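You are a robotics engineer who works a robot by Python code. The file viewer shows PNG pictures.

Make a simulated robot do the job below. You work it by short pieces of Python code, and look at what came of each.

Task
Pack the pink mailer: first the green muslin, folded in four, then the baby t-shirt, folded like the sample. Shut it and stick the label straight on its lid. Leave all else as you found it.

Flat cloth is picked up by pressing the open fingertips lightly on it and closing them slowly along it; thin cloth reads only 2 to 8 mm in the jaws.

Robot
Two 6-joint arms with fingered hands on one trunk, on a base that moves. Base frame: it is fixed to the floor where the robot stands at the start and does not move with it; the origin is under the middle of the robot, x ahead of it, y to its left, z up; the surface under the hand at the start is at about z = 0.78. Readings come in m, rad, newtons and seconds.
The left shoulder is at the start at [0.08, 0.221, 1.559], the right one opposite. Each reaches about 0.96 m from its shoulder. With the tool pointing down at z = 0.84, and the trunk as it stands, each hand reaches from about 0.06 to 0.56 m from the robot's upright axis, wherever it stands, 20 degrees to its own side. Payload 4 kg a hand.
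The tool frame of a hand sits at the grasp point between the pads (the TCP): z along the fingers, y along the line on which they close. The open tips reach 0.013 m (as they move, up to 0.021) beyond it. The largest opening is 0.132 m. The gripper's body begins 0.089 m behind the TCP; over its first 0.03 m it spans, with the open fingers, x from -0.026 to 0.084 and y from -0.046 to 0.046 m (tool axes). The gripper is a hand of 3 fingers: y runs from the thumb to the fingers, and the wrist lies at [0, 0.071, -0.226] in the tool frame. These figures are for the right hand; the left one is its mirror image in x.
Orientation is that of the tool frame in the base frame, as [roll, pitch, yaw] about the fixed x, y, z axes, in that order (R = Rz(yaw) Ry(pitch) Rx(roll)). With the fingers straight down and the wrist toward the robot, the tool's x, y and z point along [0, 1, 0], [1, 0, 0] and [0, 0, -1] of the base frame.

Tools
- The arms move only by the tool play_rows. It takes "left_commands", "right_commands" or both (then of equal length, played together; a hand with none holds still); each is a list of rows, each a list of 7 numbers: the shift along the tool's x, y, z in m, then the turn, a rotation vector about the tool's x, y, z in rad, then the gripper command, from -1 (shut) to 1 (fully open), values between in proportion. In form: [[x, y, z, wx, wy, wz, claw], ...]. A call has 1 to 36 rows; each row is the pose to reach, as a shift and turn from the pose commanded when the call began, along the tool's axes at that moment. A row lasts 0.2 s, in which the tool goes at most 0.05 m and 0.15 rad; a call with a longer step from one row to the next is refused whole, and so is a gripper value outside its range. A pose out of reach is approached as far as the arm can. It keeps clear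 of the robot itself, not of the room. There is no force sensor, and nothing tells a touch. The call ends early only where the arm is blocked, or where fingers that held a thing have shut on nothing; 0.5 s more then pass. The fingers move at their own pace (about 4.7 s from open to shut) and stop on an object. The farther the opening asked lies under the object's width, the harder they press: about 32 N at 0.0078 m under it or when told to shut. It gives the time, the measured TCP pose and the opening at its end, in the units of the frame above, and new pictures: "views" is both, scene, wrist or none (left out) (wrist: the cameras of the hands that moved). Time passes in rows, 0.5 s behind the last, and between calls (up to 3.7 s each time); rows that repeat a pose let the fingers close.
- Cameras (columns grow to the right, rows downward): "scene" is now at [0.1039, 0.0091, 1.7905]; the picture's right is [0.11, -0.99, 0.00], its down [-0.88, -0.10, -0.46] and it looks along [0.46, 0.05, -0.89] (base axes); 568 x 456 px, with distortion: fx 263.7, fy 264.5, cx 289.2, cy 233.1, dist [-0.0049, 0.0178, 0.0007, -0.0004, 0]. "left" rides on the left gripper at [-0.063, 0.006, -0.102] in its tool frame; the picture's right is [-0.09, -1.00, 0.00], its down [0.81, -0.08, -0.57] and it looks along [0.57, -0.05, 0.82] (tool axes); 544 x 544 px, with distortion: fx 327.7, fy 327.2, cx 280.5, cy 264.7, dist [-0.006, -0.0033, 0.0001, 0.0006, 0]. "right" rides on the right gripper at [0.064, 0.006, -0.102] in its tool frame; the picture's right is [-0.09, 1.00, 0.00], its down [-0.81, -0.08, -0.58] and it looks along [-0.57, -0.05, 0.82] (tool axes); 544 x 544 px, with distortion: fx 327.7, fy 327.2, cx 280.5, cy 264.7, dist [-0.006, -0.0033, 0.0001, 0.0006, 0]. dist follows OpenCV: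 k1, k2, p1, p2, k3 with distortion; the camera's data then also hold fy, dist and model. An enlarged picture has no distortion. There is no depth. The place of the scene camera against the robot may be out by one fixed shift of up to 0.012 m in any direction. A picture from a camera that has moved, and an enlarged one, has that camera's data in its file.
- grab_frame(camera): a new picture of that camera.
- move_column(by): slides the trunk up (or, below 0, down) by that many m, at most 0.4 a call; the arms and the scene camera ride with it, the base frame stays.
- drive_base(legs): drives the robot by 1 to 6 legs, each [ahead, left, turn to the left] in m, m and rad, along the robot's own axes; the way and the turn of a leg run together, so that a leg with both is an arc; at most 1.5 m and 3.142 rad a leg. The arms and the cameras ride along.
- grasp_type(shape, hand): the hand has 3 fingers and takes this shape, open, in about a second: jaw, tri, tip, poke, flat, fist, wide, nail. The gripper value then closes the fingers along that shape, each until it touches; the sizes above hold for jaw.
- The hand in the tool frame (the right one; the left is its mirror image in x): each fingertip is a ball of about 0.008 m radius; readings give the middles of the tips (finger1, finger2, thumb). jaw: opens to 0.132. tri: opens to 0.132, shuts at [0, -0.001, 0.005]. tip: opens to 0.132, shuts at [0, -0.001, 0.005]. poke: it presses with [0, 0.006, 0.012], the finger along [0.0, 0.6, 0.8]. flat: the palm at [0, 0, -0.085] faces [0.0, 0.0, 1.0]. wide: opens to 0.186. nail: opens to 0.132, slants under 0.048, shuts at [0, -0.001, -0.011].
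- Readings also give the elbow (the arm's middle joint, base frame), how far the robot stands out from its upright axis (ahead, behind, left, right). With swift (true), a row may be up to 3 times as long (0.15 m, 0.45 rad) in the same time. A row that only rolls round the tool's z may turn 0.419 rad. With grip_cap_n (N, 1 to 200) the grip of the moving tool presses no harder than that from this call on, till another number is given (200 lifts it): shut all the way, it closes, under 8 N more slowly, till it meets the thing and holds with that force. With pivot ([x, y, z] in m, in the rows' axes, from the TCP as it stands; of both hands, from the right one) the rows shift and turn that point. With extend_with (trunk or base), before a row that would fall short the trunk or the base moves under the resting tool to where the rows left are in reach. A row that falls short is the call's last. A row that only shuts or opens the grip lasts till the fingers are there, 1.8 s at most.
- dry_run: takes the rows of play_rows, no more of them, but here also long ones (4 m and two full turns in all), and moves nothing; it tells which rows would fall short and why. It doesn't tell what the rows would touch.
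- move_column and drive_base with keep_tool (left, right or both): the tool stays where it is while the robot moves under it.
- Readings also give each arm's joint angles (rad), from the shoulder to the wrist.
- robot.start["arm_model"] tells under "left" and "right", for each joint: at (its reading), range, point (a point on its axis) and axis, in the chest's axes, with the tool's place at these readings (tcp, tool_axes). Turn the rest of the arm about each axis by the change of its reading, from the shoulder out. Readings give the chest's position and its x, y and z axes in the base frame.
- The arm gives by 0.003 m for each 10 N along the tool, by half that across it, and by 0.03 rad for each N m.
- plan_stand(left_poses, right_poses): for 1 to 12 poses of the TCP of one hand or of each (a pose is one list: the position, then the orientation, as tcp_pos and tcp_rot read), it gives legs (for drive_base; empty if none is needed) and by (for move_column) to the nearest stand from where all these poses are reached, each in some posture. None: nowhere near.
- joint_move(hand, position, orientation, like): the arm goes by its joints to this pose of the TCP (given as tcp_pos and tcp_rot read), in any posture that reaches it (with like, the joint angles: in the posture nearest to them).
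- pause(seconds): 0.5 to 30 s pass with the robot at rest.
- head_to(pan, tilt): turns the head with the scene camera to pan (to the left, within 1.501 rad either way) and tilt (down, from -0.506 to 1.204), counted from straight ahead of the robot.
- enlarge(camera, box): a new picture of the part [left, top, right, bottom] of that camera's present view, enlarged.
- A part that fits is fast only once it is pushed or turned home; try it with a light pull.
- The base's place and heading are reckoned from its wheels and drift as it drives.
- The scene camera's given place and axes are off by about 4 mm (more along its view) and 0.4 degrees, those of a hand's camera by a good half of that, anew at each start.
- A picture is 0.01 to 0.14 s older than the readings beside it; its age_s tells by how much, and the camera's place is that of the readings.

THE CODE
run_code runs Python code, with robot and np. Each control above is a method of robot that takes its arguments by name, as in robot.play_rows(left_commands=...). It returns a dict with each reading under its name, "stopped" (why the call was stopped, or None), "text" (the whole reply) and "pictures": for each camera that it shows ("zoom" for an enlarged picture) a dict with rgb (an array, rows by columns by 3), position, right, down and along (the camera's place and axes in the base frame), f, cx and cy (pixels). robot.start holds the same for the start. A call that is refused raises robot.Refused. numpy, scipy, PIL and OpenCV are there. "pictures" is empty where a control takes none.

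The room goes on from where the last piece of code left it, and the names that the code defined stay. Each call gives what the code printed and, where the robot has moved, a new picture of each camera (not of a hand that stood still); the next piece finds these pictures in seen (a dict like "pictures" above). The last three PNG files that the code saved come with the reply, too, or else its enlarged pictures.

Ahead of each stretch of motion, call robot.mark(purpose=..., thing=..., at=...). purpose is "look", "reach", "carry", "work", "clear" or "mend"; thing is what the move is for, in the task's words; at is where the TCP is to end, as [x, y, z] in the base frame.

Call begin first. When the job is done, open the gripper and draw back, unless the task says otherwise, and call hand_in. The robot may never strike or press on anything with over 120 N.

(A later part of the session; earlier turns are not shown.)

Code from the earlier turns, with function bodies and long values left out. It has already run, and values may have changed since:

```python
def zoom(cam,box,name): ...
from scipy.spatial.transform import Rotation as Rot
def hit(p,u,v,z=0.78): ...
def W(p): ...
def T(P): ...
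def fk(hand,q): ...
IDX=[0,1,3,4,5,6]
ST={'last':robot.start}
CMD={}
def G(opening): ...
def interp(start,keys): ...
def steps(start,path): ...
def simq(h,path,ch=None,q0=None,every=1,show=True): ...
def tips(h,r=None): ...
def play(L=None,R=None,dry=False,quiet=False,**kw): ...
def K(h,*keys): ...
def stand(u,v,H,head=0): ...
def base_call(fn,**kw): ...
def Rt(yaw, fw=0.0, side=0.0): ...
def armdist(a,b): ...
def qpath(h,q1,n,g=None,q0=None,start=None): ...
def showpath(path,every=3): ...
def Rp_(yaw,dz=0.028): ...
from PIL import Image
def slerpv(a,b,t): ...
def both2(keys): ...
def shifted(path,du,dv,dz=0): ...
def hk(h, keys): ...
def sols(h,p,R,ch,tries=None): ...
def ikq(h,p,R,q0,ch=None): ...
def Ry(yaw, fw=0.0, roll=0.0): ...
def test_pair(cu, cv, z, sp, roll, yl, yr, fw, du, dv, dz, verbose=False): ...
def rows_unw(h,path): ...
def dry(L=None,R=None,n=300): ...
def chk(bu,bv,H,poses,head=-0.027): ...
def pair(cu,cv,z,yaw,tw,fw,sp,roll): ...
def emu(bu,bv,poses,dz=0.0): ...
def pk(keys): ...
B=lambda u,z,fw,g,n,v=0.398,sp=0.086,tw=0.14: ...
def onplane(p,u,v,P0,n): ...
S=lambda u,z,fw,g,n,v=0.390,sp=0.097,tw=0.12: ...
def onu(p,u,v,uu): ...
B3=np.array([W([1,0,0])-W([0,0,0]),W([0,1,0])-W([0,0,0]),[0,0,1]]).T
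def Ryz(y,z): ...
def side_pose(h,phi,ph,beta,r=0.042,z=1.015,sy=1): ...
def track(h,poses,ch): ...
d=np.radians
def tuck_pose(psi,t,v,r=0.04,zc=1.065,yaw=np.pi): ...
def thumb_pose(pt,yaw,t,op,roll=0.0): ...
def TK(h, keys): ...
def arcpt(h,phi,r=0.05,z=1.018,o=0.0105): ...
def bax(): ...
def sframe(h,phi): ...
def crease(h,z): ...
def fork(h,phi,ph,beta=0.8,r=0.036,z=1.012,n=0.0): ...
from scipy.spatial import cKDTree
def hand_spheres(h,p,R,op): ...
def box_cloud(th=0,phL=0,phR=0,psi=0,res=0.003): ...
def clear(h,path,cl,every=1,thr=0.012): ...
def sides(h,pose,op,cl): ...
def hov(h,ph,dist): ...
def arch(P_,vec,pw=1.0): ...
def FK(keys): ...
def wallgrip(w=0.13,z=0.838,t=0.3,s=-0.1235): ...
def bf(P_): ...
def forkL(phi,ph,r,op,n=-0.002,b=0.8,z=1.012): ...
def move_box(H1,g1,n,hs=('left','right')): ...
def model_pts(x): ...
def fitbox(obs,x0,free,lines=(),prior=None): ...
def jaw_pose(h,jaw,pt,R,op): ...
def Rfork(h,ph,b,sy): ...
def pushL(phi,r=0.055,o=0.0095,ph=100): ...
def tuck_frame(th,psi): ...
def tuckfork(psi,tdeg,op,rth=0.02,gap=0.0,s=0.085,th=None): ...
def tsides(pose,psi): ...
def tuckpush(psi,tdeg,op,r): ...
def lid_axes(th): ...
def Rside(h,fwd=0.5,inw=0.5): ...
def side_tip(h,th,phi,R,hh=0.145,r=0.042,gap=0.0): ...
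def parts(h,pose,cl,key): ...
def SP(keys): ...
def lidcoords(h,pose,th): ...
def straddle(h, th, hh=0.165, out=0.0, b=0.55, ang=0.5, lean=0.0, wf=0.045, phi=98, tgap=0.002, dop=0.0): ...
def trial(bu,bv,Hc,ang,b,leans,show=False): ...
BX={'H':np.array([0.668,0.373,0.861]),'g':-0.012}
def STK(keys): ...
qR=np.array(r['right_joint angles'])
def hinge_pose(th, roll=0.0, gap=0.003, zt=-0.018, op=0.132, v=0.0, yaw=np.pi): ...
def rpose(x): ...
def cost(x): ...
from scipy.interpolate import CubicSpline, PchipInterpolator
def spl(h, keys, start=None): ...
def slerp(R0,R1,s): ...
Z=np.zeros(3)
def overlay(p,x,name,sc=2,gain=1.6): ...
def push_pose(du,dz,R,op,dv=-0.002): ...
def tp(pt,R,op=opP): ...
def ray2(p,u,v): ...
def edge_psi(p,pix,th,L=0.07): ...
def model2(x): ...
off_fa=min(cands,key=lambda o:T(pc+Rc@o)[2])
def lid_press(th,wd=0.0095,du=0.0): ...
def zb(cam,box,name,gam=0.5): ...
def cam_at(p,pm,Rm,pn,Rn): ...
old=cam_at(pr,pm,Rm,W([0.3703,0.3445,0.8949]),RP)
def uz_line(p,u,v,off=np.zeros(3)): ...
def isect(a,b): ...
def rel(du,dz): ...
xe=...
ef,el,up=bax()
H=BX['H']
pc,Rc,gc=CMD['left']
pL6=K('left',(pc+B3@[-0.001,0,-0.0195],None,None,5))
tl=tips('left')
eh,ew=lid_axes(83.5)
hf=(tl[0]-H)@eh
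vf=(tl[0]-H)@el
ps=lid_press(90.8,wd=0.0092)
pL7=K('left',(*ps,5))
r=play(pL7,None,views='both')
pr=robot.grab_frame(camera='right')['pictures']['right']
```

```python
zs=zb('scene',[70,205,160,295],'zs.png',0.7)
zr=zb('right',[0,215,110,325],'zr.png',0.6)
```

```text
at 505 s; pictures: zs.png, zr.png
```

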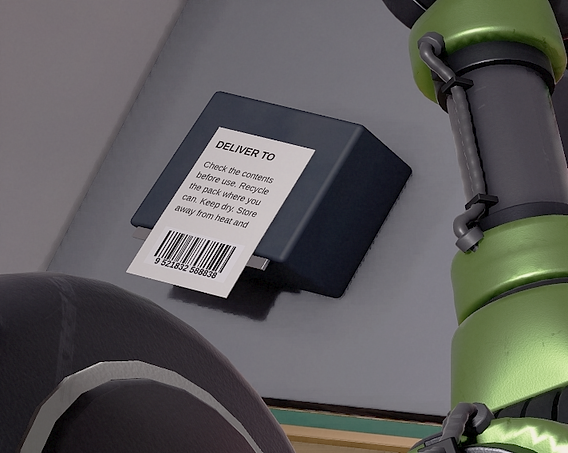

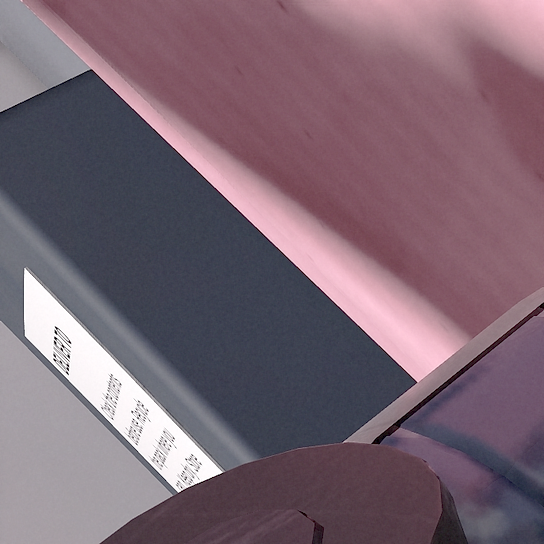

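```python
def tri2(obs):
    A_=np.zeros((3,3));b_=np.zeros(3);L_=[]
    for p,u,v,off in obs:
        o=T(p['position'])+off; dd=B3.T@(np.array(p['along'])+(u-p['cx'])/p['f']*np.array(p['right'])+(v-p['cy'])/p['f']*np.array(p['down'])); dd/=np.linalg.norm(dd)
        M=np.eye(3)-np.outer(dd,dd);A_+=M;b_+=M@o;L_.append((M,o))
    X=np.linalg.solve(A_,b_); return X,[round(float(np.linalg.norm(M@(X-o))),4) for M,o in L_]
so2=np.array([-0.013,0,0])
FR=tri2([(zs,315,150,so2),(zr,25,268,Z)]);FL=tri2([(zs,220,127,so2),(zr,24,334,Z)]);print(FR,FL)
zl=(FR[0][2]+FL[0][2])/2
for zz in (zl,):
    C4=[T(hit(zs,u,v,zz))+so2 for u,v in [(220,127),(315,150),(227,297),(127,271)]]
    print(np.round(C4,4)); print([round(float(np.linalg.norm(C4[i]-C4[(i+1)%4])),4) for i in range(4)]); 
    for i,j in((3,0),(2,1)): print('heading',np.degrees(np.arctan2(*(C4[j]-C4[i])[[1,0]])))
    print('disp top',np.round([T(hit(zs,u,v,zz))+so2 for u,v in [(217,91),(363,125),(283,262),(131,224)]],4))
    print('bar',np.round([T(hit(zs,u,v,zz-0.003))+so2 for u,v in [(270,259),(266,269),(134,236)]],4))
print('foot',np.round([T(hit(zs,u,v,0.782))+so2 for u,v in [(412,170),(342,298)]],4))
```

```text
(array([0.5895, 0.6973, 0.853 ]), [0.0003, 0.0003]) (array([0.6032, 0.7719, 0.8529]), [0.0002, 0.0002])
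[[0.6034 0.7719 0.8529]
 [0.5898 0.6973 0.8529]
 [0.4773 0.7164 0.8529]
 [0.491  0.7913 0.8529]]
[0.0758, 0.1142, 0.0762, 0.114]
heading -9.815638182023743
heading -9.60756302539219
disp top [[0.6322 0.7857 0.8529]
 [0.6119 0.6702 0.8529]
 [0.5045 0.6882 0.8529]
 [0.5251 0.8033 0.8529]]
bar [[0.5072 0.7001 0.8499]
 [0.4998 0.7001 0.8499]
 [0.5176 0.8    0.8499]]
foot [[0.6109 0.67   0.782 ]
 [0.5056 0.687  0.782 ]]
at 505 s; pictures: none, as the robot has not moved
```

```python
def und(p): return p
for nm,a,b in [('table corner',(246,197),(236,268)),('tray front near top',(222,248),(211,318)),('tray front near foot',(235,232),(226,298)),('tray other top',(337,381),(344,460)),('tray rack top R',(196,407),(196,451)),('rack top L',(125,335),(121,377)),('bottle base',(243,412),(239,455)),('bottle shoulder',(214,452),(211,498)),('pen',(277,443),(277,487))]:
    X,e=tri2([(old,*a,Z),(pr,*b,Z)]); print(nm,np.round(X,3),e)
sc=robot.grab_frame(camera='scene')['pictures']['scene']
zq=zb('scene',[60,260,200,370],'zq.png',0.6)
```

```text
table corner [0.414 0.466 0.778] [0.0006, 0.0006]
tray front near top [0.397 0.516 0.799] [0.0003, 0.0003]
tray front near foot [0.401 0.511 0.778] [0.0002, 0.0002]
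tray other top [0.221 0.523 0.801] [0.0023, 0.0023]
tray rack top R [0.237 0.869 0.826] [0.0055, 0.0055]
rack top L [0.413 0.864 0.825] [0.0051, 0.0051]
bottle base [0.168 0.861 0.781] [0.0001, 0.0001]
bottle shoulder [0.154 0.902 0.853] [0.0023, 0.0023]
pen [0.077 0.859 0.777] [0.0019, 0.0019]
at 505 s; pictures: zq.png
```

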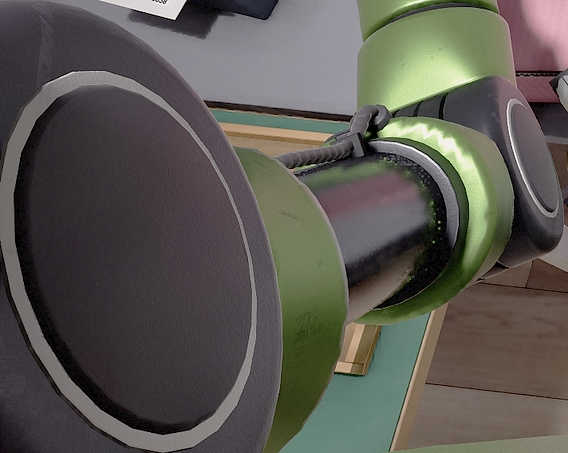

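```python
zt=zb('right',[100,280,370,544],'zt.png',0.8)
print('floor junction',[np.round(T(hit(old,u,v,0.785)),3) for u,v in [(220,382),(160,317)]])
def lab_R(head,pitch,roll=0.0):
    f=np.array([np.cos(head),np.sin(head),0]); z=np.cos(pitch)*f-np.sin(pitch)*np.array([0,0,1.]); y=np.sin(pitch)*f+np.cos(pitch)*np.array([0,0,1.])
    return B3@Rot.from_rotvec(f*roll).as_matrix()@np.array([np.cross(y,z),y,z]).T
hd=d(-9.7); fl=np.array([np.cos(hd),np.sin(hd),0]); NE=np.array([0.4842,0.7539,0.853])
for (bu,bv,hz) in [(0.112,0.064,1.463),(0.112,0.064,1.33),(0.112,0.18,1.463),(0.112,0.18,1.38),(0.05,0.2,1.40)]:
    ch=stand(bu,bv,hz,-0.047); print('stand',bu,bv,hz)
    for nm,pt,R in [('pre',NE-0.04*fl,lab_R(hd,0.3)),('pinch',NE+0.008*fl,lab_R(hd,0.3)),('place',[0.505,0.365,0.897],lab_R(d(3.3),0.35))]:
        for q in sols('left',pt,R,ch):
            pts=fk('left',q)[2]@ch[1].T+ch[0]; print('  ',nm,np.round(q[IDX],2),'elb',np.round(T(pts[3]),2),'wr',np.round(T(pts[5]),2))
```

```text
floor junction [array([0.246, 0.825, 0.785]), array([0.398, 0.808, 0.785])]
stand 0.112 0.064 1.463
   pre [ 1.51  0.51  0.67  0.6  -1.27 -1.84] elb [0.22 0.49 1.15] wr [0.25 0.79 0.99]
   pre [ 1.51  0.51  0.67 -2.54  1.27  1.3 ] elb [0.22 0.49 1.15] wr [0.25 0.79 0.99]
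   pinch [ 1.42  0.5   0.68  0.61 -1.23 -1.77] elb [0.24 0.49 1.15] wr [0.3  0.79 0.99]
   pinch [ 1.42  0.5   0.68 -2.53  1.23  1.37] elb [0.24 0.49 1.15] wr [0.3  0.79 0.99]
   place [ 0.61 -0.63  2.02  0.3  -0.95 -0.62] elb [0.04 0.18 1.14] wr [0.32 0.35 1.04]
   place [ 0.61 -0.63  2.02 -2.84  0.95  2.52] elb [0.04 0.18 1.14] wr [0.32 0.35 1.04]
stand 0.112 0.064 1.33
   pre [ 1.51  0.37  1.28  0.57 -1.68 -1.58] elb [0.22 0.45 1.  ] wr [0.25 0.79 0.99]
   pre [ 1.51  0.37  1.28 -2.57  1.68  1.56] elb [0.22 0.45 1.  ] wr [0.25 0.79 0.99]
   pinch [ 1.42  0.37  1.29  0.57 -1.63 -1.5 ] elb [0.23 0.45 0.99] wr [0.3  0.79 0.99]
   pinch [ 1.42  0.37  1.29 -2.57  1.63  1.64] elb [0.23 0.45 0.99] wr [0.3  0.79 0.99]
   place [ 0.6  -0.67  2.43  0.25 -1.3  -0.51] elb [0.03 0.17 1.01] wr [0.32 0.35 1.04]
stand 0.112 0.18 1.463
   pre [ 1.48  0.1   1.27  0.58 -1.42 -1.71] elb [0.21 0.47 1.09] wr [0.25 0.79 0.99]
   pre [ 1.48  0.1   1.27 -2.56  1.42  1.43] elb [0.21 0.47 1.09] wr [0.25 0.79 0.99]
   pinch [ 1.36  0.1   1.27  0.58 -1.35 -1.61] elb [0.22 0.47 1.09] wr [0.3  0.79 0.99]
   pinch [ 1.36  0.1   1.27 -2.56  1.35  1.53] elb [0.22 0.47 1.09] wr [0.3  0.79 0.99]
   place [-0.3  -0.67  2.04 -0.25 -0.9   0.51] elb [0.01 0.46 1.15] wr [0.32 0.35 1.04]
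stand 0.112 0.18 1.38
   pre [ 1.48  0.05  1.57  0.57 -1.63 -1.57] elb [0.21 0.45 1.01] wr [0.25 0.79 0.99]
   pre [ 1.48  0.05  1.57 -2.57  1.63  1.57] elb [0.21 0.45 1.01] wr [0.25 0.79 0.99]
   pinch [ 1.36  0.05  1.56  0.57 -1.57 -1.47] elb [0.21 0.45 1.01] wr [0.3  0.79 0.99]
   pinch [ 1.36  0.05  1.56 -2.57  1.57  1.67] elb [0.21 0.45 1.01] wr [0.3  0.79 0.99]
   place [-0.29 -0.71  2.3  -0.22 -1.11  0.45] elb [-0.01  0.47  1.07] wr [0.32 0.35 1.04]
stand 0.05 0.2 1.4
   pre [ 1.32  0.04  1.52  0.57 -1.5  -1.47] elb [0.15 0.47 1.03] wr [0.25 0.79 0.99]
   pre [ 1.32  0.04  1.52 -2.57  1.5   1.68] elb [0.15 0.47 1.03] wr [0.25 0.79 0.99]
   pinch [ 1.2   0.06  1.5   0.56 -1.43 -1.37] elb [0.16 0.47 1.03] wr [0.3  0.79 0.99]
   pinch [ 1.2   0.06  1.5  -2.58  1.43  1.77] elb [0.16 0.47 1.03] wr [0.3  0.79 0.99]
   place [-0.28 -0.52  2.16 -0.21 -1.16  0.43] elb [-0.01  0.47  1.06] wr [0.32 0.35 1.04]
at 505 s; pictures: zt.png
```

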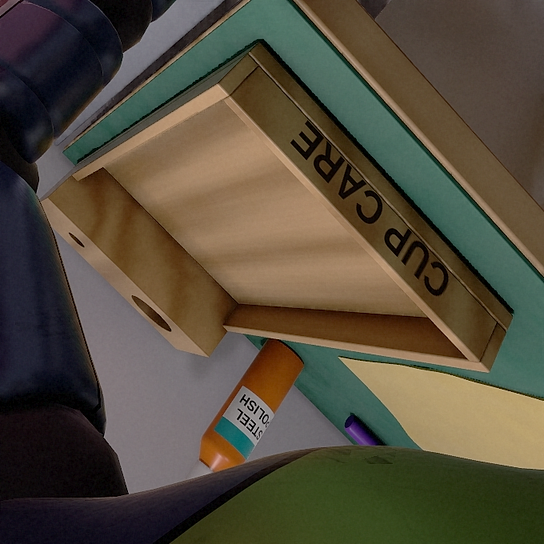

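```python
def pose6(pt,R): return [float(x) for x in W(pt)]+[float(x) for x in Rot.from_matrix(R).as_euler('xyz')]
Rpin=lab_R(hd,0.3); Rpl=lab_R(d(3.3),0.33)
Rpress=Rt(2.6,0.35,0.6)
LP=[pose6(NE-0.03*fl,Rpin),pose6(NE+0.008*fl,Rpin),pose6([0.505,0.365,0.897],Rpl),pose6([0.475,0.365,0.897],Rpl)]
print(robot.plan_stand(left_poses=LP,right_poses=[pose6([0.595,0.37,0.87],Rpress)])['text'])
for (bu,bv,hz,hh) in [(0.112,0.064,1.463,-0.047),(0.03,0.12,1.463,-0.047),(0.07,0.13,1.463,0.2),(0.10,0.11,1.463,0.3),(0.112,0.064,1.42,0.35)]:
    ch=stand(bu,bv,hz,hh); print('stand',bu,bv,hz,hh)
    for h,nm,pt,R in [('left','pre',NE-0.03*fl,Rpin),('left','pinch',NE+0.008*fl,Rpin),('left','place',[0.505,0.365,0.897],Rpl),('left','back',[0.475,0.365,0.897],Rpl),('right','press',[0.595,0.37,0.87],Rpress)]:
        q,e=ikq(h,W(pt),R,[0.8,0,0,1.5,0.5,-1.2,-1.0] if h=='left' else qR,ch); pts=fk(h,q)[2]@ch[1].T+ch[0]
        print('  ',nm,np.round(q[IDX],2),'e %.3f'%e,'elb',np.round(T(pts[3]),2),'rel',np.round(ch[1].T@(pts[3]-ch[0]),2),'wr',np.round(T(pts[5]),2))
```

```text
legs: [[0.0, 0.075, 0.0]]
by: -0.1
stand 0.112 0.064 1.463 -0.047
   pre [ 1.5   0.5   0.67  0.6  -1.27 -1.83] e 0.000 elb [0.23 0.49 1.15] rel [ 0.09  0.43 -0.31] wr [0.26 0.79 0.99]
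   pinch [ 1.42  0.5   0.68  0.61 -1.23 -1.77] e 0.000 elb [0.24 0.49 1.15] rel [ 0.11  0.43 -0.31] wr [0.3  0.79 0.99]
   place [ 0.62 -0.63  2.01  0.32 -0.92 -0.65] e 0.000 elb [0.04 0.18 1.14] rel [-0.08  0.11 -0.32] wr [0.31 0.35 1.04]
   back [ 0.76 -0.7   2.04  0.4  -0.94 -0.83] e 0.000 elb [0.04 0.14 1.15] rel [-0.08  0.07 -0.31] wr [0.28 0.35 1.04]
   press [-1.06  0.47  0.92 -0.88 -1.   -0.88] e 0.000 elb [0.29 0.01 1.15] rel [ 0.18 -0.04 -0.32] wr [0.46 0.29 1.05]
stand 0.03 0.12 1.463 -0.047
   pre [ 1.31  0.34  0.93  0.6  -1.25 -1.62] e 0.000 elb [0.17 0.49 1.12] rel [ 0.12  0.38 -0.34] wr [0.26 0.79 0.99]
   pinch [ 1.23  0.37  0.89  0.6  -1.19 -1.56] e 0.000 elb [0.18 0.49 1.13] rel [ 0.13  0.38 -0.34] wr [0.3  0.79 0.99]
   place [ 0.14 -0.47  1.93  0.02 -0.92 -0.04] e 0.000 elb [-0.02  0.32  1.11] rel [-0.06  0.2  -0.35] wr [0.31 0.35 1.04]
   back [ 0.15 -0.55  1.98  0.03 -0.88 -0.06] e 0.000 elb [-0.05  0.32  1.12] rel [-0.09  0.2  -0.34] wr [0.28 0.35 1.04]
   press [-0.88  0.49  0.89 -0.83 -0.86 -1.01] e 0.000 elb [0.24 0.05 1.15] rel [ 0.21 -0.06 -0.31] wr [0.46 0.29 1.05]
stand 0.07 0.13 1.463 0.2
   pre [ 1.01  0.28  1.02  0.59 -1.25 -1.56] e 0.000 elb [0.15 0.49 1.11] rel [ 0.15  0.34 -0.35] wr [0.26 0.79 0.99]
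   pinch [ 0.93  0.31  0.98  0.6  -1.19 -1.5 ] e 0.000 elb [0.17 0.5  1.12] rel [ 0.17  0.34 -0.34] wr [0.3  0.79 0.99]
   place [-0.23 -0.44  1.91 -0.06 -0.94  0.11] e 0.000 elb [-0.02  0.37  1.11] rel [-0.04  0.25 -0.36] wr [0.31 0.35 1.04]
   back [-0.24 -0.51  1.96 -0.06 -0.9   0.12] e 0.000 elb [-0.05  0.37  1.12] rel [-0.07  0.26 -0.35] wr [0.28 0.35 1.04]
   press [-0.73  0.21  1.31 -0.79 -1.02 -1.05] e 0.000 elb [0.26 0.02 1.1 ] rel [ 0.16 -0.15 -0.36] wr [0.46 0.29 1.05]
stand 0.1 0.11 1.463 0.3
   pre [ 0.94  0.33  0.95  0.6  -1.24 -1.6 ] e 0.000 elb [0.16 0.49 1.12] rel [ 0.17  0.35 -0.34] wr [0.26 0.79 0.99]
   pinch [ 0.86  0.36  0.91  0.6  -1.19 -1.54] e 0.000 elb [0.17 0.5  1.13] rel [ 0.19  0.35 -0.34] wr [0.3  0.79 0.99]
   place [-0.25 -0.45  1.92 -0.   -0.93  0.01] e 0.000 elb [-0.02  0.34  1.11] rel [-0.05  0.25 -0.35] wr [0.31 0.35 1.04]
   back [-0.24 -0.53  1.97  0.   -0.89 -0.  ] e 0.000 elb [-0.05  0.33  1.12] rel [-0.08  0.26 -0.34] wr [0.28 0.35 1.04]
   press [-0.73  0.14  1.39 -0.82 -1.11 -0.99] e 0.000 elb [ 0.29 -0.    1.1 ] rel [ 0.15 -0.16 -0.37] wr [0.46 0.29 1.05]
stand 0.112 0.064 1.42 0.35
   pre [ 0.92  0.43  0.92  0.59 -1.32 -1.58] e 0.000 elb [0.17 0.48 1.1 ] rel [ 0.19  0.37 -0.32] wr [0.26 0.79 0.99]
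   pinch [ 0.85  0.46  0.88  0.59 -1.27 -1.52] e 0.000 elb [0.18 0.48 1.1 ] rel [ 0.21  0.37 -0.32] wr [0.3  0.79 0.99]
   place [-0.08 -0.45  2.05  0.12 -1.07 -0.24] e 0.000 elb [-0.02  0.26  1.07] rel [-0.05  0.23 -0.35] wr [0.31 0.35 1.04]
   back [-0.04 -0.53  2.09  0.15 -1.04 -0.3 ] e 0.000 elb [-0.04  0.25  1.08] rel [-0.08  0.23 -0.34] wr [0.28 0.35 1.04]
   press [-0.77  0.2   1.44 -0.81 -1.25 -1.01] e 0.000 elb [ 0.31 -0.02  1.06] rel [ 0.16 -0.14 -0.36] wr [0.46 0.29 1.05]
at 505 s; pictures: scene
```

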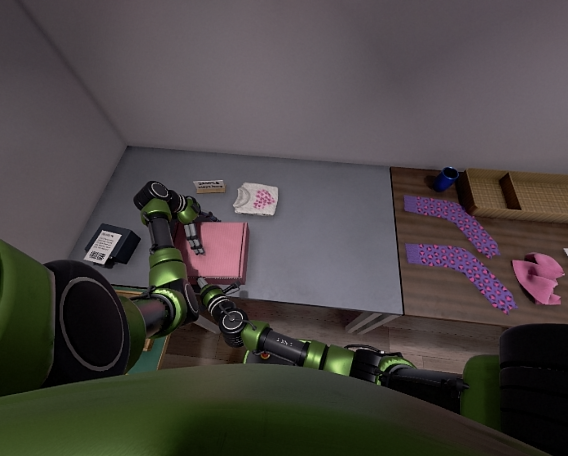

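```python
pc,Rc,gc=CMD['left']; qLn=np.array(ST['last']['left_joint angles']); qRn=np.array(ST['last']['right_joint angles'])
ch2=stand(0.07,0.17,1.463,-0.047)
Rpin=lab_R(hd,0.25)
qpre,e=ikq('left',W(NE-0.035*fl+[0,0,0.018]),Rpin,[1.4,0.1,0,1.2,0.5,-1.3,-1.6],ch2); print(np.round(qpre,2),e)
qpl,e=ikq('left',W([0.505,0.365,0.897]),Rpl,[0,-0.5,0,1.9,0,-1,0],ch2); print(np.round(qpl,2),e,np.round(fk('left',qpl)[2][3],2))
A1=K('left',(pc+B3@[0,0,-0.002],None,None,2),(pc+B3@[0,0,0.012],None,None,2),(pc+B3@[0,0.008,0.05],None,G(0.125),2))
qa,e=ikq('left',A1[-1][0],A1[-1][1],qLn)
qm=(qa+qpre)/2; qm[0]=qa[0]+0.25; qm[1]+=0.02; qm[3]+=0.22
A2=qpath('left',qm,16,G(0.07),q0=qa,start=A1[-1]); showpath(A2,4); print(steps(CMD['left'],A1+A2))
Rpress=Rt(3.0,0.1,0.6)
p0,R0,g0=CMD['right']
B1=spl('right',[(p0+B3@[-0.008,-0.02,0.035],R0,G(0.05),4),(W([0.44,0.20,0.945]),slerp(R0,Rpress,0.45),G(0.025),7),(W([0.57,0.07,0.96]),Rpress,-1.0,9)])
cl=box_cloud(90,90,90,90)
clear('left',A1+A2,cl,thr=0.015);clear('right',B1,cl,thr=0.015); simq('right',B1,every=5); print(steps(CMD['right'],B1))
dry(A1+A2,B1)
```

```text
[ 1.39  0.14  0.    1.24  0.63 -1.38 -1.64] 9.863393251774894e-15
[-0.16 -0.57  0.    1.99 -0.17 -0.9   0.33] 1.8983061408067944e-08 [-0.09  0.25 -0.34]
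3 [0.617 0.461 0.895] z [-0.18 -0.12 -0.98] yaw 2.63
7 [0.641 0.529 0.901] z [ 0.08  0.16 -0.98] yaw 2.29
11 [0.67  0.583 0.926] z [ 0.38  0.36 -0.85] yaw 1.97
15 [0.694 0.618 0.965] z [ 0.66  0.41 -0.63] yaw 1.71
(np.float64(0.019416487838947623), 0.12895755615806762)
l 0  lid:fa0 -0.002 walls:th0 0.008
l 1  lid:fa0 -0.003 walls:th0 0.008
l 2  lid:fa0 0.004 walls:th0 0.008
l 3  lid:fa0 0.011 walls:th0 0.008
l 4  lid:th0 0.008 walls:th0 0.008
r 0  walls:th0 0.013
r 4 [-1.32 -0.06  1.6  -0.99 -0.55 -1.99] err 0.0000 elb [ 0.18 -0.15  1.09] wr [0.28 0.18 1.04]
r 9 [-1.11 -0.24  1.97 -0.62 -0.71 -2.12] err 0.0000 elb [ 0.15 -0.21  1.09] wr [0.32 0.09 1.11]
r 14 [-0.78 -0.29  2.08 -0.26 -0.8  -2.24] err 0.0000 elb [ 0.13 -0.21  1.09] wr [0.38 0.02 1.13]
r 19 [-0.41 -0.15  2.    0.06 -0.96 -2.39] err 0.0000 elb [ 0.16 -0.17  1.09] wr [ 0.48 -0.04  1.15]
(np.float64(0.024575028571948727), 0.08514305185824961)
dry ok
at 505 s; pictures: scene
```

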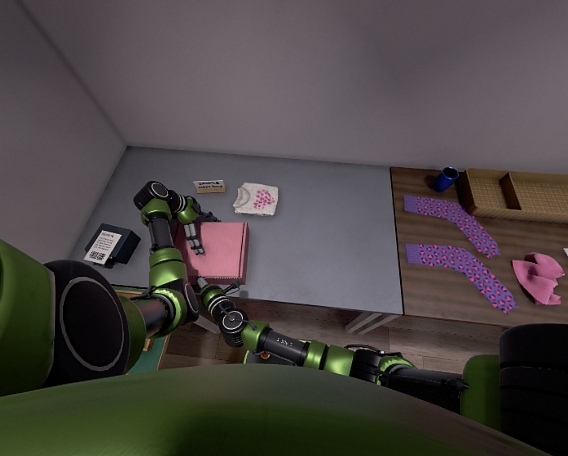

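```python
qm=(qa+qpre)/2
Aq=qpath('left',qm,16,G(0.07),q0=qa,start=A1[-1])
pos=PchipInterpolator([0,5,16],[T(A1[-1][0]),[0.595,0.44,0.945],[0.55,0.55,0.975]])(np.arange(1,17))
A2=[(W(pos[i]),Aq[i][1],Aq[i][2]) for i in range(16)]
showpath(A2,4); simq('left',A1+A2,every=5); print(steps(CMD['left'],A1+A2)); clear('left',A2,cl,thr=0.015)
if dry(A1+A2,B1):
    robot.mark(purpose='clear',thing='pink mailer lid',at=[float(x) for x in A2[-1][0]])
    r=play(A1+A2,B1,views='both')
    z=zoom('scene',[150,205,275,305],'z1.png')
```

```text
3 [0.598 0.43  0.94 ] z [-0.22 -0.16 -0.96] yaw 2.67
7 [0.586 0.47  0.957] z [-0.03  0.09 -1.  ] yaw 2.37
11 [0.57 0.51 0.97] z [ 0.21  0.29 -0.93] yaw 2.07
15 [0.55  0.55  0.975] z [ 0.47  0.39 -0.79] yaw 1.80
l 4 [ 0.52  0.22  1.43  0.6  -1.52  2.73] err 0.0000 elb [0.31 0.34 1.11] wr [0.61 0.49 1.1 ]
l 9 [ 0.56  0.18  1.69  0.59 -1.67  2.38] err 0.0000 elb [0.29 0.33 1.1 ] wr [0.58 0.5  1.17]
l 14 [ 0.63  0.07  1.9   0.59 -1.73  1.83] err 0.0000 elb [0.25 0.32 1.09] wr [0.53 0.5  1.19]
l 19 [ 0.78 -0.05  2.02  0.6  -1.75  1.17] err 0.0000 elb [0.21 0.3  1.09] wr [0.46 0.52 1.19]
l 21 [ 0.86 -0.09  2.04  0.61 -1.75  0.87] err 0.0000 elb [0.2  0.29 1.09] wr [0.43 0.53 1.18]
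(np.float64(0.019416487838947623), 0.11002305298933465)
dry ok
t 509.6 stopped None base [0.1287, -0.0123, -0.663] chestz 1.4634
left T [0.5505 0.5495 0.9754] err [ 0.0005 -0.0005  0.0004] rerr 0.004 yaw 1.81 z [ 0.47  0.39 -0.79] open 0.0707 q [ 0.87 -0.1   2.05  0.61 -1.75  0.86]
right T [0.5704 0.0691 0.9596] err [ 0.0004 -0.0009 -0.0004] rerr 0.002 yaw 2.97 z [ 0.1   0.56 -0.82] open 0.0 q [-0.41 -0.16  2.    0.06 -0.96 -2.39]
at 510 s; pictures: scene, right, left, z1.png
```

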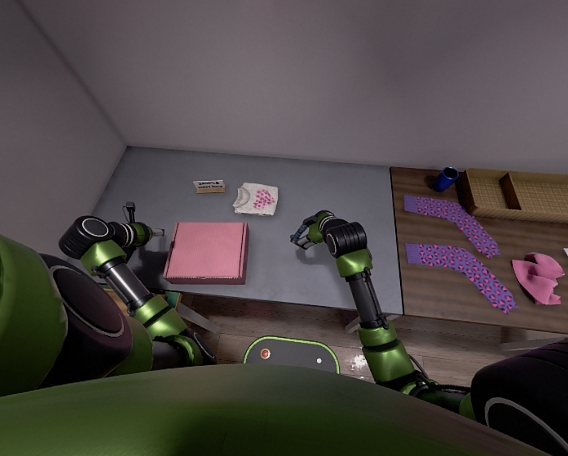

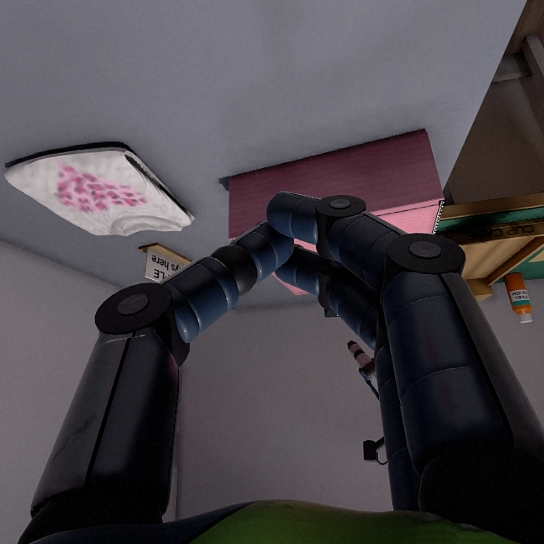

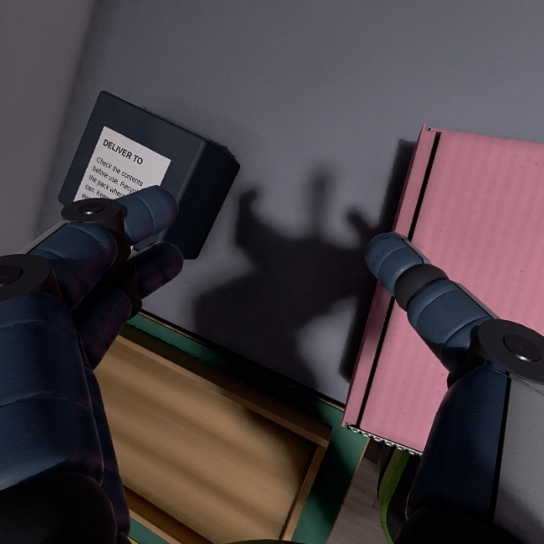

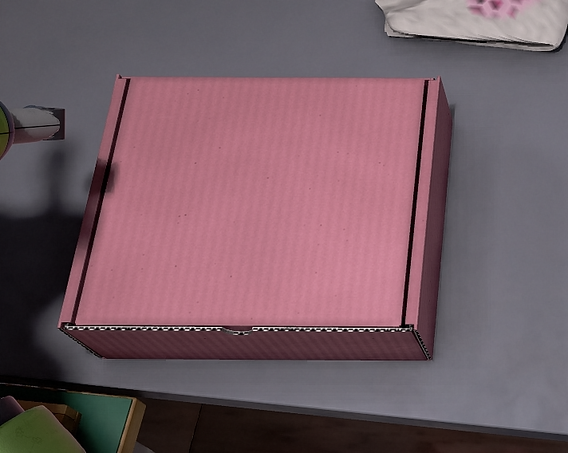

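```python
pl=seen['left']
zl1=zb('left',[55,85,215,245],'zl1.png',0.7)
print('label far',[np.round(T(hit(pl,u,v,0.853)),4) for u,v in [(104,126.5),(171.5,160)]])
print('box',[np.round(T(hit(pl,u,v,0.860)),4) for u,v in [(423,124),(342,425)]])
print('box scene',[np.round(T(hit(z,u,v,0.860))+so2,4) for u,v in [(117,74),(440,77),(417,330),(59,328)]])
zr=zb('right',[350,110,470,250],'zr.png',0.7)
```

```text
label far [array([0.5978, 0.775 , 0.853 ]), array([0.585 , 0.6976, 0.853 ])]
box [array([0.6493, 0.5154, 0.86  ]), array([0.4393, 0.5015, 0.86  ])]
box scene [array([0.6539, 0.5149, 0.86  ]), array([0.6685, 0.2551, 0.86  ]), array([0.4582, 0.242 , 0.86  ]), array([0.4423, 0.5005, 0.86  ])]
at 510 s; pictures: zl1.png, zr.png
```

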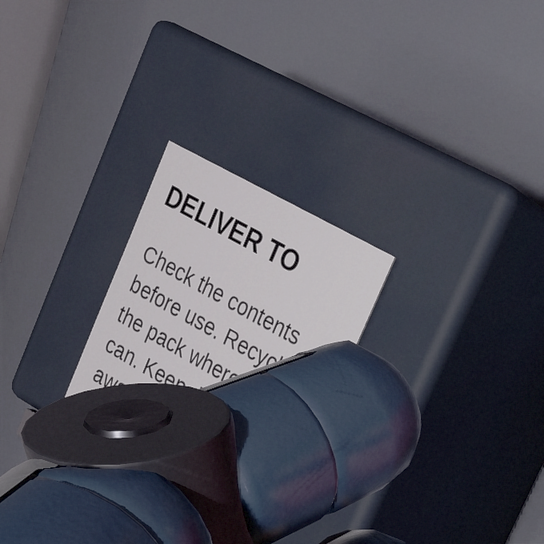

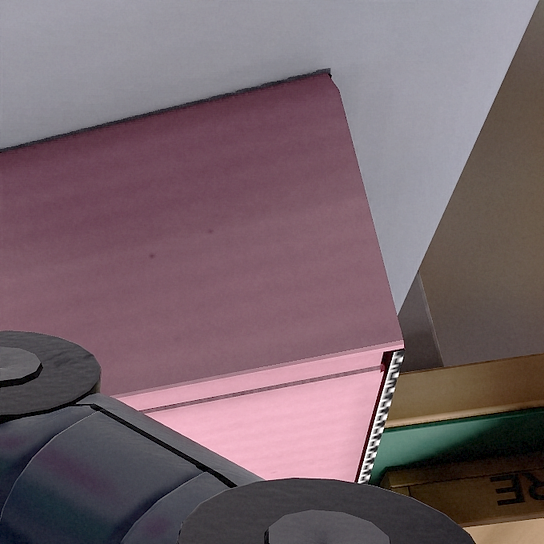

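```python
print('label far',[np.round(T(hit(zl1,u,v,0.853)),4) for u,v in [(168,141),(395,258)]])
print(tri2([(zl1,168,141,Z),(zs,220,127,so2)]),tri2([(zl1,395,258,Z),(zs,315,150,so2)]))
robot.mark(purpose='reach',thing='label',at=[float(x) for x in CMD['left'][0]+B3@[-0.042,0.106,0]])
gL,gR=CMD['left'][2],CMD['right'][2]
r=base_call(robot.drive_base,legs=[[-0.047,0.104,0.0]])
pl=robot.grab_frame(camera='left')['pictures']['left']; Image.fromarray(pl['rgb']).save('l.png')
```

```text
label far [array([0.5982, 0.7751, 0.853 ]), array([0.5846, 0.698 , 0.853 ])]
(array([0.5954, 0.7582, 0.8689]), [0.0003, 0.0003]) (array([0.5825, 0.6857, 0.8688]), [0.0002, 0.0002])
t 511.7 stopped None base [0.1558, 0.1023, -0.667] chestz 1.4634
left T [0.5078 0.6555 0.9757] err [0. 0. 0.] rerr 0.000 yaw 1.81 z [ 0.47  0.39 -0.79] open 0.0707 q [ 0.87 -0.1   2.05  0.61 -1.75  0.86]
right T [0.5283 0.1753 0.9598] err [0. 0. 0.] rerr 0.000 yaw 2.97 z [ 0.1   0.56 -0.82] open 0.0 q [-0.41 -0.16  2.01  0.06 -0.96 -2.39]
at 512 s; pictures: scene, right, left, l.png
```

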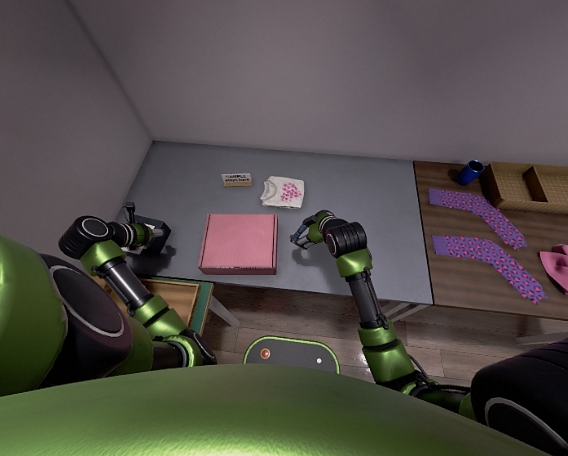

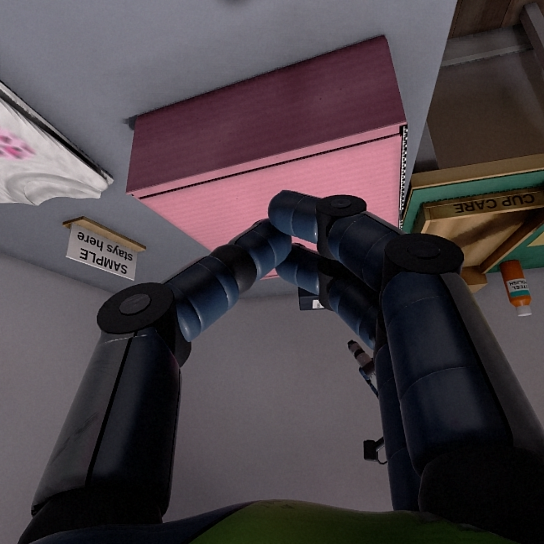

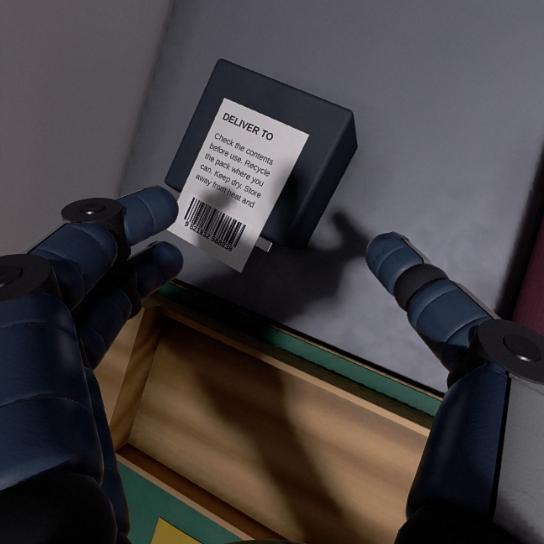

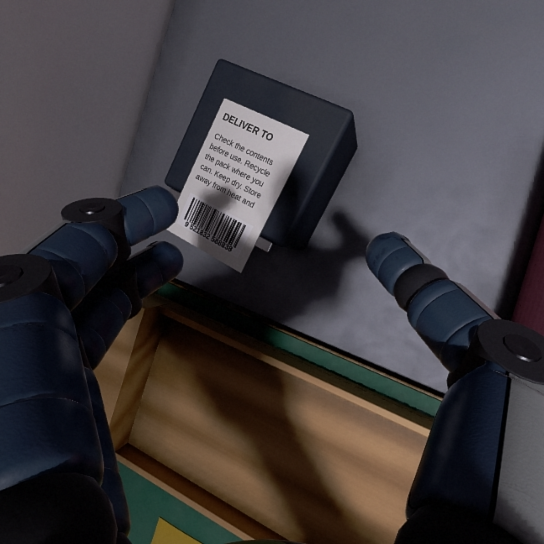

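```python
CMD['left'][2]=gL;CMD['right'][2]=gR
zl2=zb('left',[150,85,350,285],'zl2.png',0.7)
zs2=zb('scene',[185,195,295,290],'zs2.png',0.8)
```

```text
at 514 s; pictures: zl2.png, zs2.png
```

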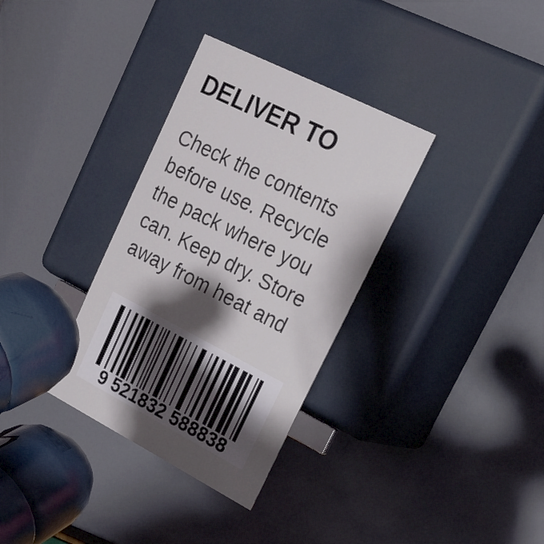

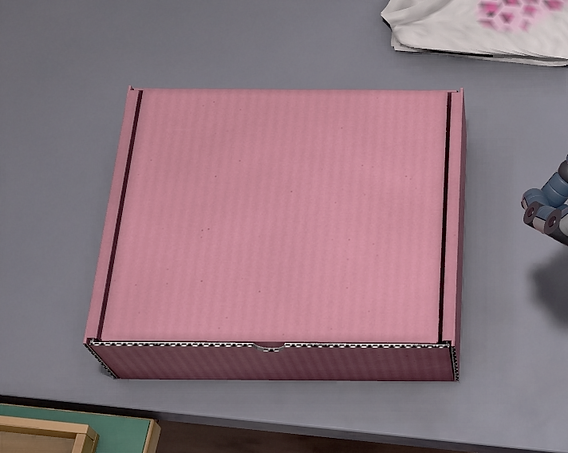

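```python
print(tri2([(zl1,168,141,Z),(zl2,206,34,Z)]),tri2([(zl1,395,258,Z),(zl2,436,134,Z)]))
for zz in (0.853,0.858):
    C4=[T(hit(zl2,u,v,zz)) for u,v in [(206,34),(436,134),(250,510),(47,393)]]
    print(np.round(C4,4)); print([round(float(np.linalg.norm(C4[i]-C4[(i+1)%4])),4) for i in range(4)])
    for i,j in((3,0),(2,1)): print('heading',np.degrees(np.arctan2(*(C4[j]-C4[i])[[1,0]])))
    print('bar',np.round([T(hit(zl2,u,v,zz-0.002)) for u,v in [(333,431),(322,454),(289,437)]],4))
print('tray rim',np.round([T(hit(pl,u,v,0.80)) for u,v in [(165,297),(300,365),(430,425),(150,310)]],3))
print('rack',np.round([T(hit(pl,u,v,0.825)) for u,v in [(140,305),(108,440)]],3))
Lc=[T(hit(zs2,u,v,0.861))+so2 for u,v in [(143,90),(447,92),(438,342),(101,340)]]; print(np.round(Lc,4))
for i,j in((3,0),(2,1)): print('lid heading',np.degrees(np.arctan2(*(Lc[j]-Lc[i])[[1,0]])))
for i,j in((1,0),(2,3)): print('lid heading',np.degrees(np.arctan2(*(Lc[j]-Lc[i])[[1,0]]))-90)
pr=seen['right']; print('right cam',np.round([T(hit(pr,u,v,0.860)) for u,v in [(127,191),(407,123)]],4))
```

```text
(array([0.5967, 0.7664, 0.861 ]), [0.0, 0.0]) (array([0.584 , 0.6935, 0.8591]), [0.0003, 0.0003])
[[0.5996 0.7714 0.853 ]
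 [0.5862 0.6955 0.853 ]
 [0.4722 0.7153 0.853 ]
 [0.485  0.7905 0.853 ]]
[0.0771, 0.1158, 0.0763, 0.1162]
heading -9.48988993652583
heading -9.863952502745377
bar [[0.5011 0.6991 0.851 ]
 [0.494  0.7002 0.851 ]
 [0.4956 0.7112 0.851 ]]
[[0.5977 0.7682 0.858 ]
 [0.5846 0.694  0.858 ]
 [0.473  0.7134 0.858 ]
 [0.4855 0.787  0.858 ]]
[0.0754, 0.1133, 0.0747, 0.1138]
heading -9.489889936525861
heading -9.863952502745361
bar [[0.5013 0.6975 0.856 ]
 [0.4943 0.6986 0.856 ]
 [0.4959 0.7093 0.856 ]]
tray rim [[0.413 0.808 0.8  ]
 [0.402 0.655 0.8  ]
 [0.398 0.539 0.8  ]
 [0.393 0.821 0.8  ]]
rack [[0.404 0.816 0.825]
 [0.261 0.811 0.825]]
[[0.6501 0.5012 0.861 ]
 [0.6644 0.2658 0.861 ]
 [0.46   0.2527 0.861 ]
 [0.4453 0.4883 0.861 ]]
lid heading 3.5978304805651433
lid heading 3.6643744285782502
lid heading 3.485176863013038
lid heading 3.559938669914331
right cam [[0.6667 0.2538 0.86  ]
 [0.4598 0.2442 0.86  ]]
at 514 s; pictures: none, as the robot has not moved
```

```python
NE=np.array([0.4788,0.7516,0.855]); ll=np.array([-fl[1],fl[0],0]); UP=np.array([0,0,1.])
def boxpts(o,a,la,b,lb,z0,z1,res=0.005):
    g=lambda x:np.linspace(0,x,max(2,int(abs(x)/res)+1))
    A_,B_,C_=np.meshgrid(g(la),g(lb),z0+g(z1-z0)); P_=np.array([o[0],o[1],0])+A_.reshape(-1,1)*a+B_.reshape(-1,1)*b+C_.reshape(-1,1)*UP; return P_
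U_=np.array([1.,0,0]);V_=np.array([0,1.,0])
env={'label':cKDTree(boxpts(NE-0.038*ll,fl,0.114,ll,0.076,0.8545,0.855,0.002)),
     'disp':cKDTree(np.vstack([boxpts(NE+0.031*fl-0.06*ll,fl,0.11,ll,0.12,0.782,0.854),boxpts(NE+0.0235*fl-0.052*ll,fl,0.008,ll,0.104,0.849,0.854,0.002)])),
     'tray':cKDTree(np.vstack([boxpts([0.22,0.51],U_,0.193,V_,0.36,0.795,0.802),boxpts([0.235,0.805],U_,0.178,V_,0.07,0.80,0.83),boxpts([0.135,0.85],U_,0.05,V_,0.06,0.8,0.91)])),
     'table':cKDTree(boxpts([0.414,0.6],U_,0.15,V_,0.25,0.781,0.782)),
     'box':cKDTree(boxpts([0.44,0.245],U_,0.225,V_,0.27,0.855,0.861))}
def pinch_pose(pt,R,op): return W(pt)-R@np.array([0,0,0.0045]),R,G(op)
Rpin=lab_R(hd,0.25)
pre=pinch_pose(NE-0.028*fl+[0,0,0.010],Rpin,0.034)
qn=np.array(ST['last']['left_joint angles']); qpre,e=ikq('left',pre[0],pre[1],[1.39,0.14,0,1.24,0.63,-1.38,-1.64]); print(qpre,e)
n=20; Aq=qpath('left',qpre,n,pre[2])
pos=PchipInterpolator([0,8,15,20],[T(CMD['left'][0]),[0.478,0.715,0.945],[0.450,0.752,0.895],T(pre[0])])(np.arange(1,n+1))
A3=[(W(pos[i]),Aq[i][1],Aq[i][2]) for i in range(n)]
print(steps(CMD['left'],A3)); simq('left',A3,every=5); clear('left',A3,env,thr=0.022)
fin=pinch_pose(NE+0.011*fl,Rpin,0.034); clear('left',interp(pre,[(*fin,3)]),env,thr=0.022)
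```

```text
[ 1.3926  0.133   0.      1.2317  0.6354 -1.3722 -1.6467] 2.177287342820909e-13
(np.float64(0.011059996380046743), 0.08836069717550446)
l 4 [ 1.06 -0.12  1.94  0.63 -1.7   0.2 ] err 0.0000 elb [0.15 0.38 1.09] wr [0.33 0.67 1.13]
l 9 [ 1.24 -0.08  1.75  0.63 -1.63 -0.48] err 0.0000 elb [0.16 0.39 1.09] wr [0.29 0.71 1.08]
l 14 [ 1.36  0.02  1.47  0.63 -1.51 -1.11] err 0.0000 elb [0.17 0.43 1.09] wr [0.25 0.76 1.02]
l 19 [ 1.39  0.13  1.23  0.64 -1.37 -1.65] err 0.0000 elb [0.18 0.47 1.1 ] wr [0.25 0.79 0.99]
l 19  tray:th2 0.018
l 0  label:th0 0.019 tray:th2 0.015
l 1  label:th0 0.014 tray:th2 0.013
l 2  label:fa0 0.015 disp:fb0 0.017 tray:th2 0.016
at 514 s; pictures: none, as the robot has not moved
```

```python
if dry(A3,None):
    robot.mark(purpose='reach',thing='label',at=[float(x) for x in A3[-1][0]])
    r=play(A3,None,views='both'); print(tips('left'))
    zl3=zb('left',[130,60,430,360],'zl3.png',0.7)
```

```text
dry ok
t 521.0 stopped None base [0.1558, 0.1023, -0.667] chestz 1.4634
left T [0.4465 0.7581 0.8658] err [-0.0004  0.0011 -0.0003] rerr 0.005 yaw -0.18 z [ 0.96 -0.17 -0.24] open 0.0335 q [ 1.4   0.13  1.24  0.64 -1.38 -1.66]
right T [0.5277 0.1768 0.9601] err [-0.0006  0.0015  0.0003] rerr 0.002 yaw 2.97 z [ 0.1   0.56 -0.82] open 0.0 q [-0.41 -0.16  2.01  0.06 -0.96 -2.39]
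[[0.4562 0.7439 0.888 ]
 [0.4606 0.7684 0.8885]
 [0.4443 0.7584 0.8398]]
at 521 s; pictures: scene, left, zl3.png
```

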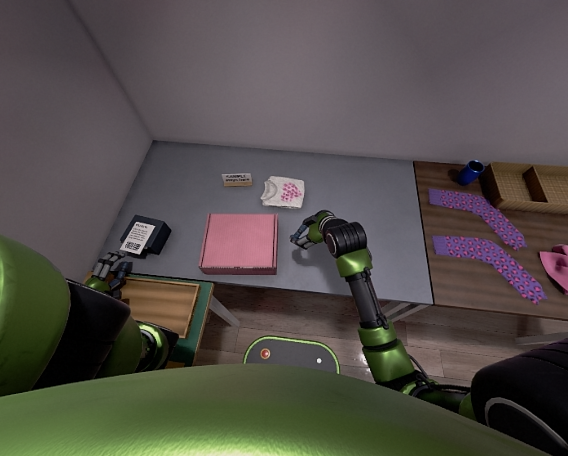

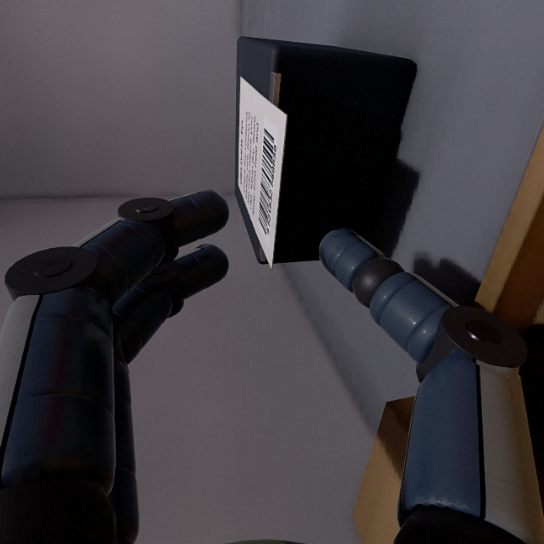

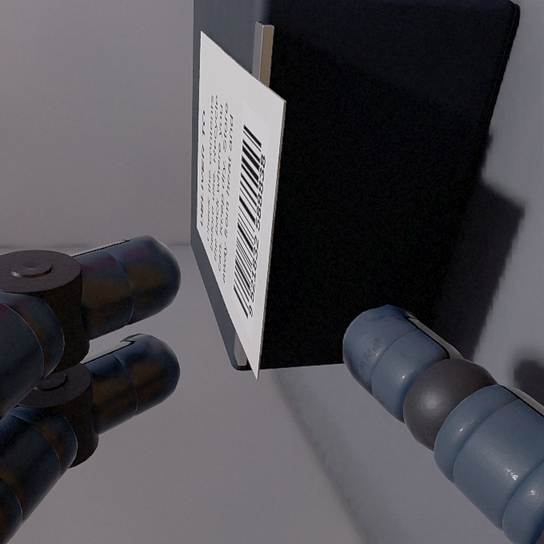

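```python
a=tri2([(zl3,285,101,Z),(zl2,250,510,Z)]);b=tri2([(zl3,257,378,Z),(zl2,47,393,Z)]);c_=tri2([(zl3,201,31,Z),(zl2,436,134,Z)]);print(a,b,c_)
print(tri2([(zl3,273,26,Z),(zl2,322,454,Z)]))
```

```text
(array([0.4729, 0.7139, 0.8578]), [0.0005, 0.0005]) (array([0.4855, 0.787 , 0.8584]), [0.0002, 0.0002]) (array([0.5843, 0.694 , 0.8593]), [0.0005, 0.0005])
(array([0.4943, 0.6987, 0.8558]), [0.0001, 0.0001])
at 521 s; pictures: none, as the robot has not moved
```

```python
NE=np.array([0.4792,0.7505,0.858])
fin=pinch_pose(NE+0.011*fl+[0,-0.0008,0.0006],Rpin,0.02)
A4=spl('left',[(*pinch_pose(NE-0.008*fl+[0,-0.0008,0.003],Rpin,0.03),2),(*fin,3)])+[(fin[0],fin[1],-1.0)]*2
robot.mark(purpose='reach',thing='label',at=[float(x) for x in fin[0]])
r=play(A4,None,views='both',grip_cap_n=12); print(tips('left')); print(r['text'][:300])
zl4=zb('left',[160,80,400,320],'zl4.png',0.7)
```

```text
t 524.4 stopped None base [0.1558, 0.1022, -0.667] chestz 1.4634
left T [0.486  0.7497 0.8591] err [ 0.0002  0.0011 -0.0006] rerr 0.004 yaw -0.17 z [ 0.96 -0.16 -0.24] open 0.0 q [ 1.3   0.14  1.2   0.65 -1.3  -1.59]
right T [0.5278 0.1765 0.9601] err [-0.0006  0.0012  0.0003] rerr 0.002 yaw 2.97 z [ 0.1   0.56 -0.82] open 0.0 q [-0.41 -0.16  2.01  0.06 -0.96 -2.39]
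[[0.491  0.7366 0.8649]
 [0.4941 0.7607 0.8643]
 [0.4868 0.7501 0.8515]]
clock: 524.4
left_tcp_pos: [0.8298, 0.3311, 0.8591]
left_tcp_rot: [1.817, -0.001, 0.785]
left_opening: 0.0
left_shape: jaw
left_fingertips: [[-0.012, 0.0074, 0.0055], [0.0122, 0.0065, 0.0047], [0.0005, -0.0072, 0.0026]]
left_joint angles: [1.304, 0.143, 0.0, 1.201, 0.648, -1.3, -1.592]
left_elbow: [
at 525 s; pictures: scene, left, zl4.png
```

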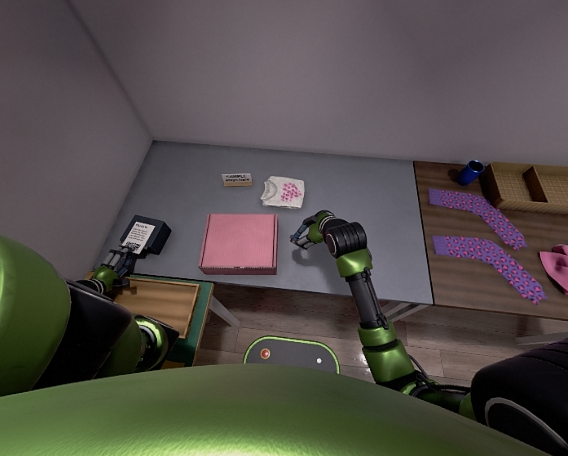

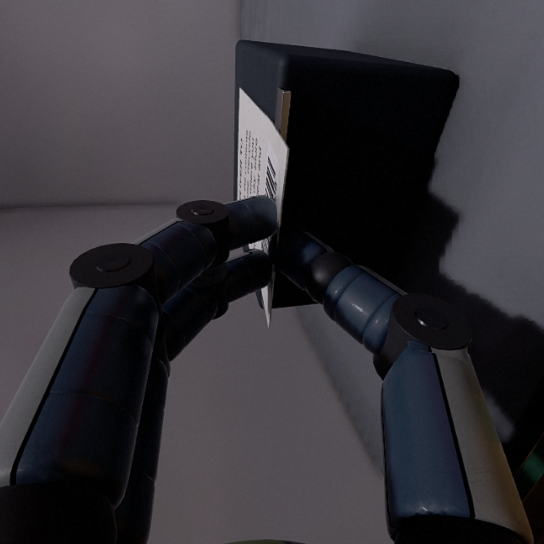

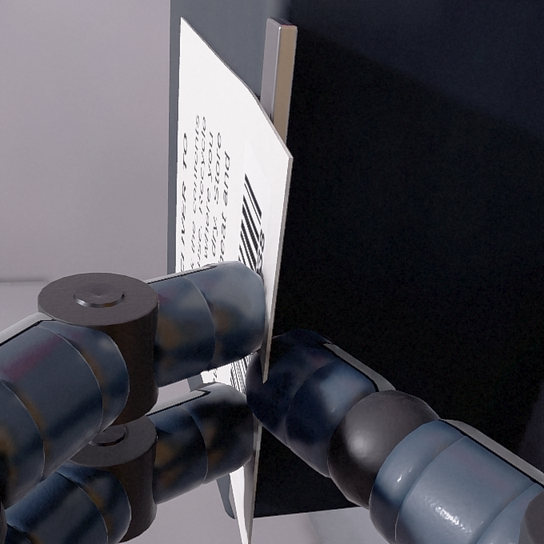

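```python
P0=NE+0.011*fl+[0,-0.0008,0.0006]
A5=spl('left',[(*pinch_pose(P0+0.002*fl+[0,0,0.010],lab_R(hd,0.33),0),3),(*pinch_pose(P0+0.007*fl+[0,0,0.032],lab_R(hd,0.42),0),5)])
robot.mark(purpose='work',thing='label',at=[float(x) for x in A5[-1][0]])
r=play(A5,None,views='both'); print(tips('left'))
zl4=zb('left',[160,40,440,320],'zl4.png',0.7); zs3=zb('scene',[100,195,190,285],'zs3.png',0.7)
```

```text
t 526.7 stopped None base [0.1558, 0.1023, -0.667] chestz 1.4634
left T [0.4925 0.7486 0.892 ] err [-0.0004  0.0012 -0.0004] rerr 0.003 yaw -0.17 z [ 0.9  -0.15 -0.41] open 0.0 q [ 1.23  0.11  1.44  0.44 -1.45 -1.38]
right T [0.528  0.1768 0.9599] err [-0.0003  0.0015  0.0001] rerr 0.002 yaw 2.97 z [ 0.1   0.56 -0.82] open 0.0 q [-0.41 -0.16  2.    0.06 -0.96 -2.39]
[[0.4975 0.7361 0.895 ]
 [0.5014 0.7594 0.896 ]
 [0.4926 0.7483 0.8852]]
at 527 s; pictures: scene, left, zl4.png, zs3.png
```

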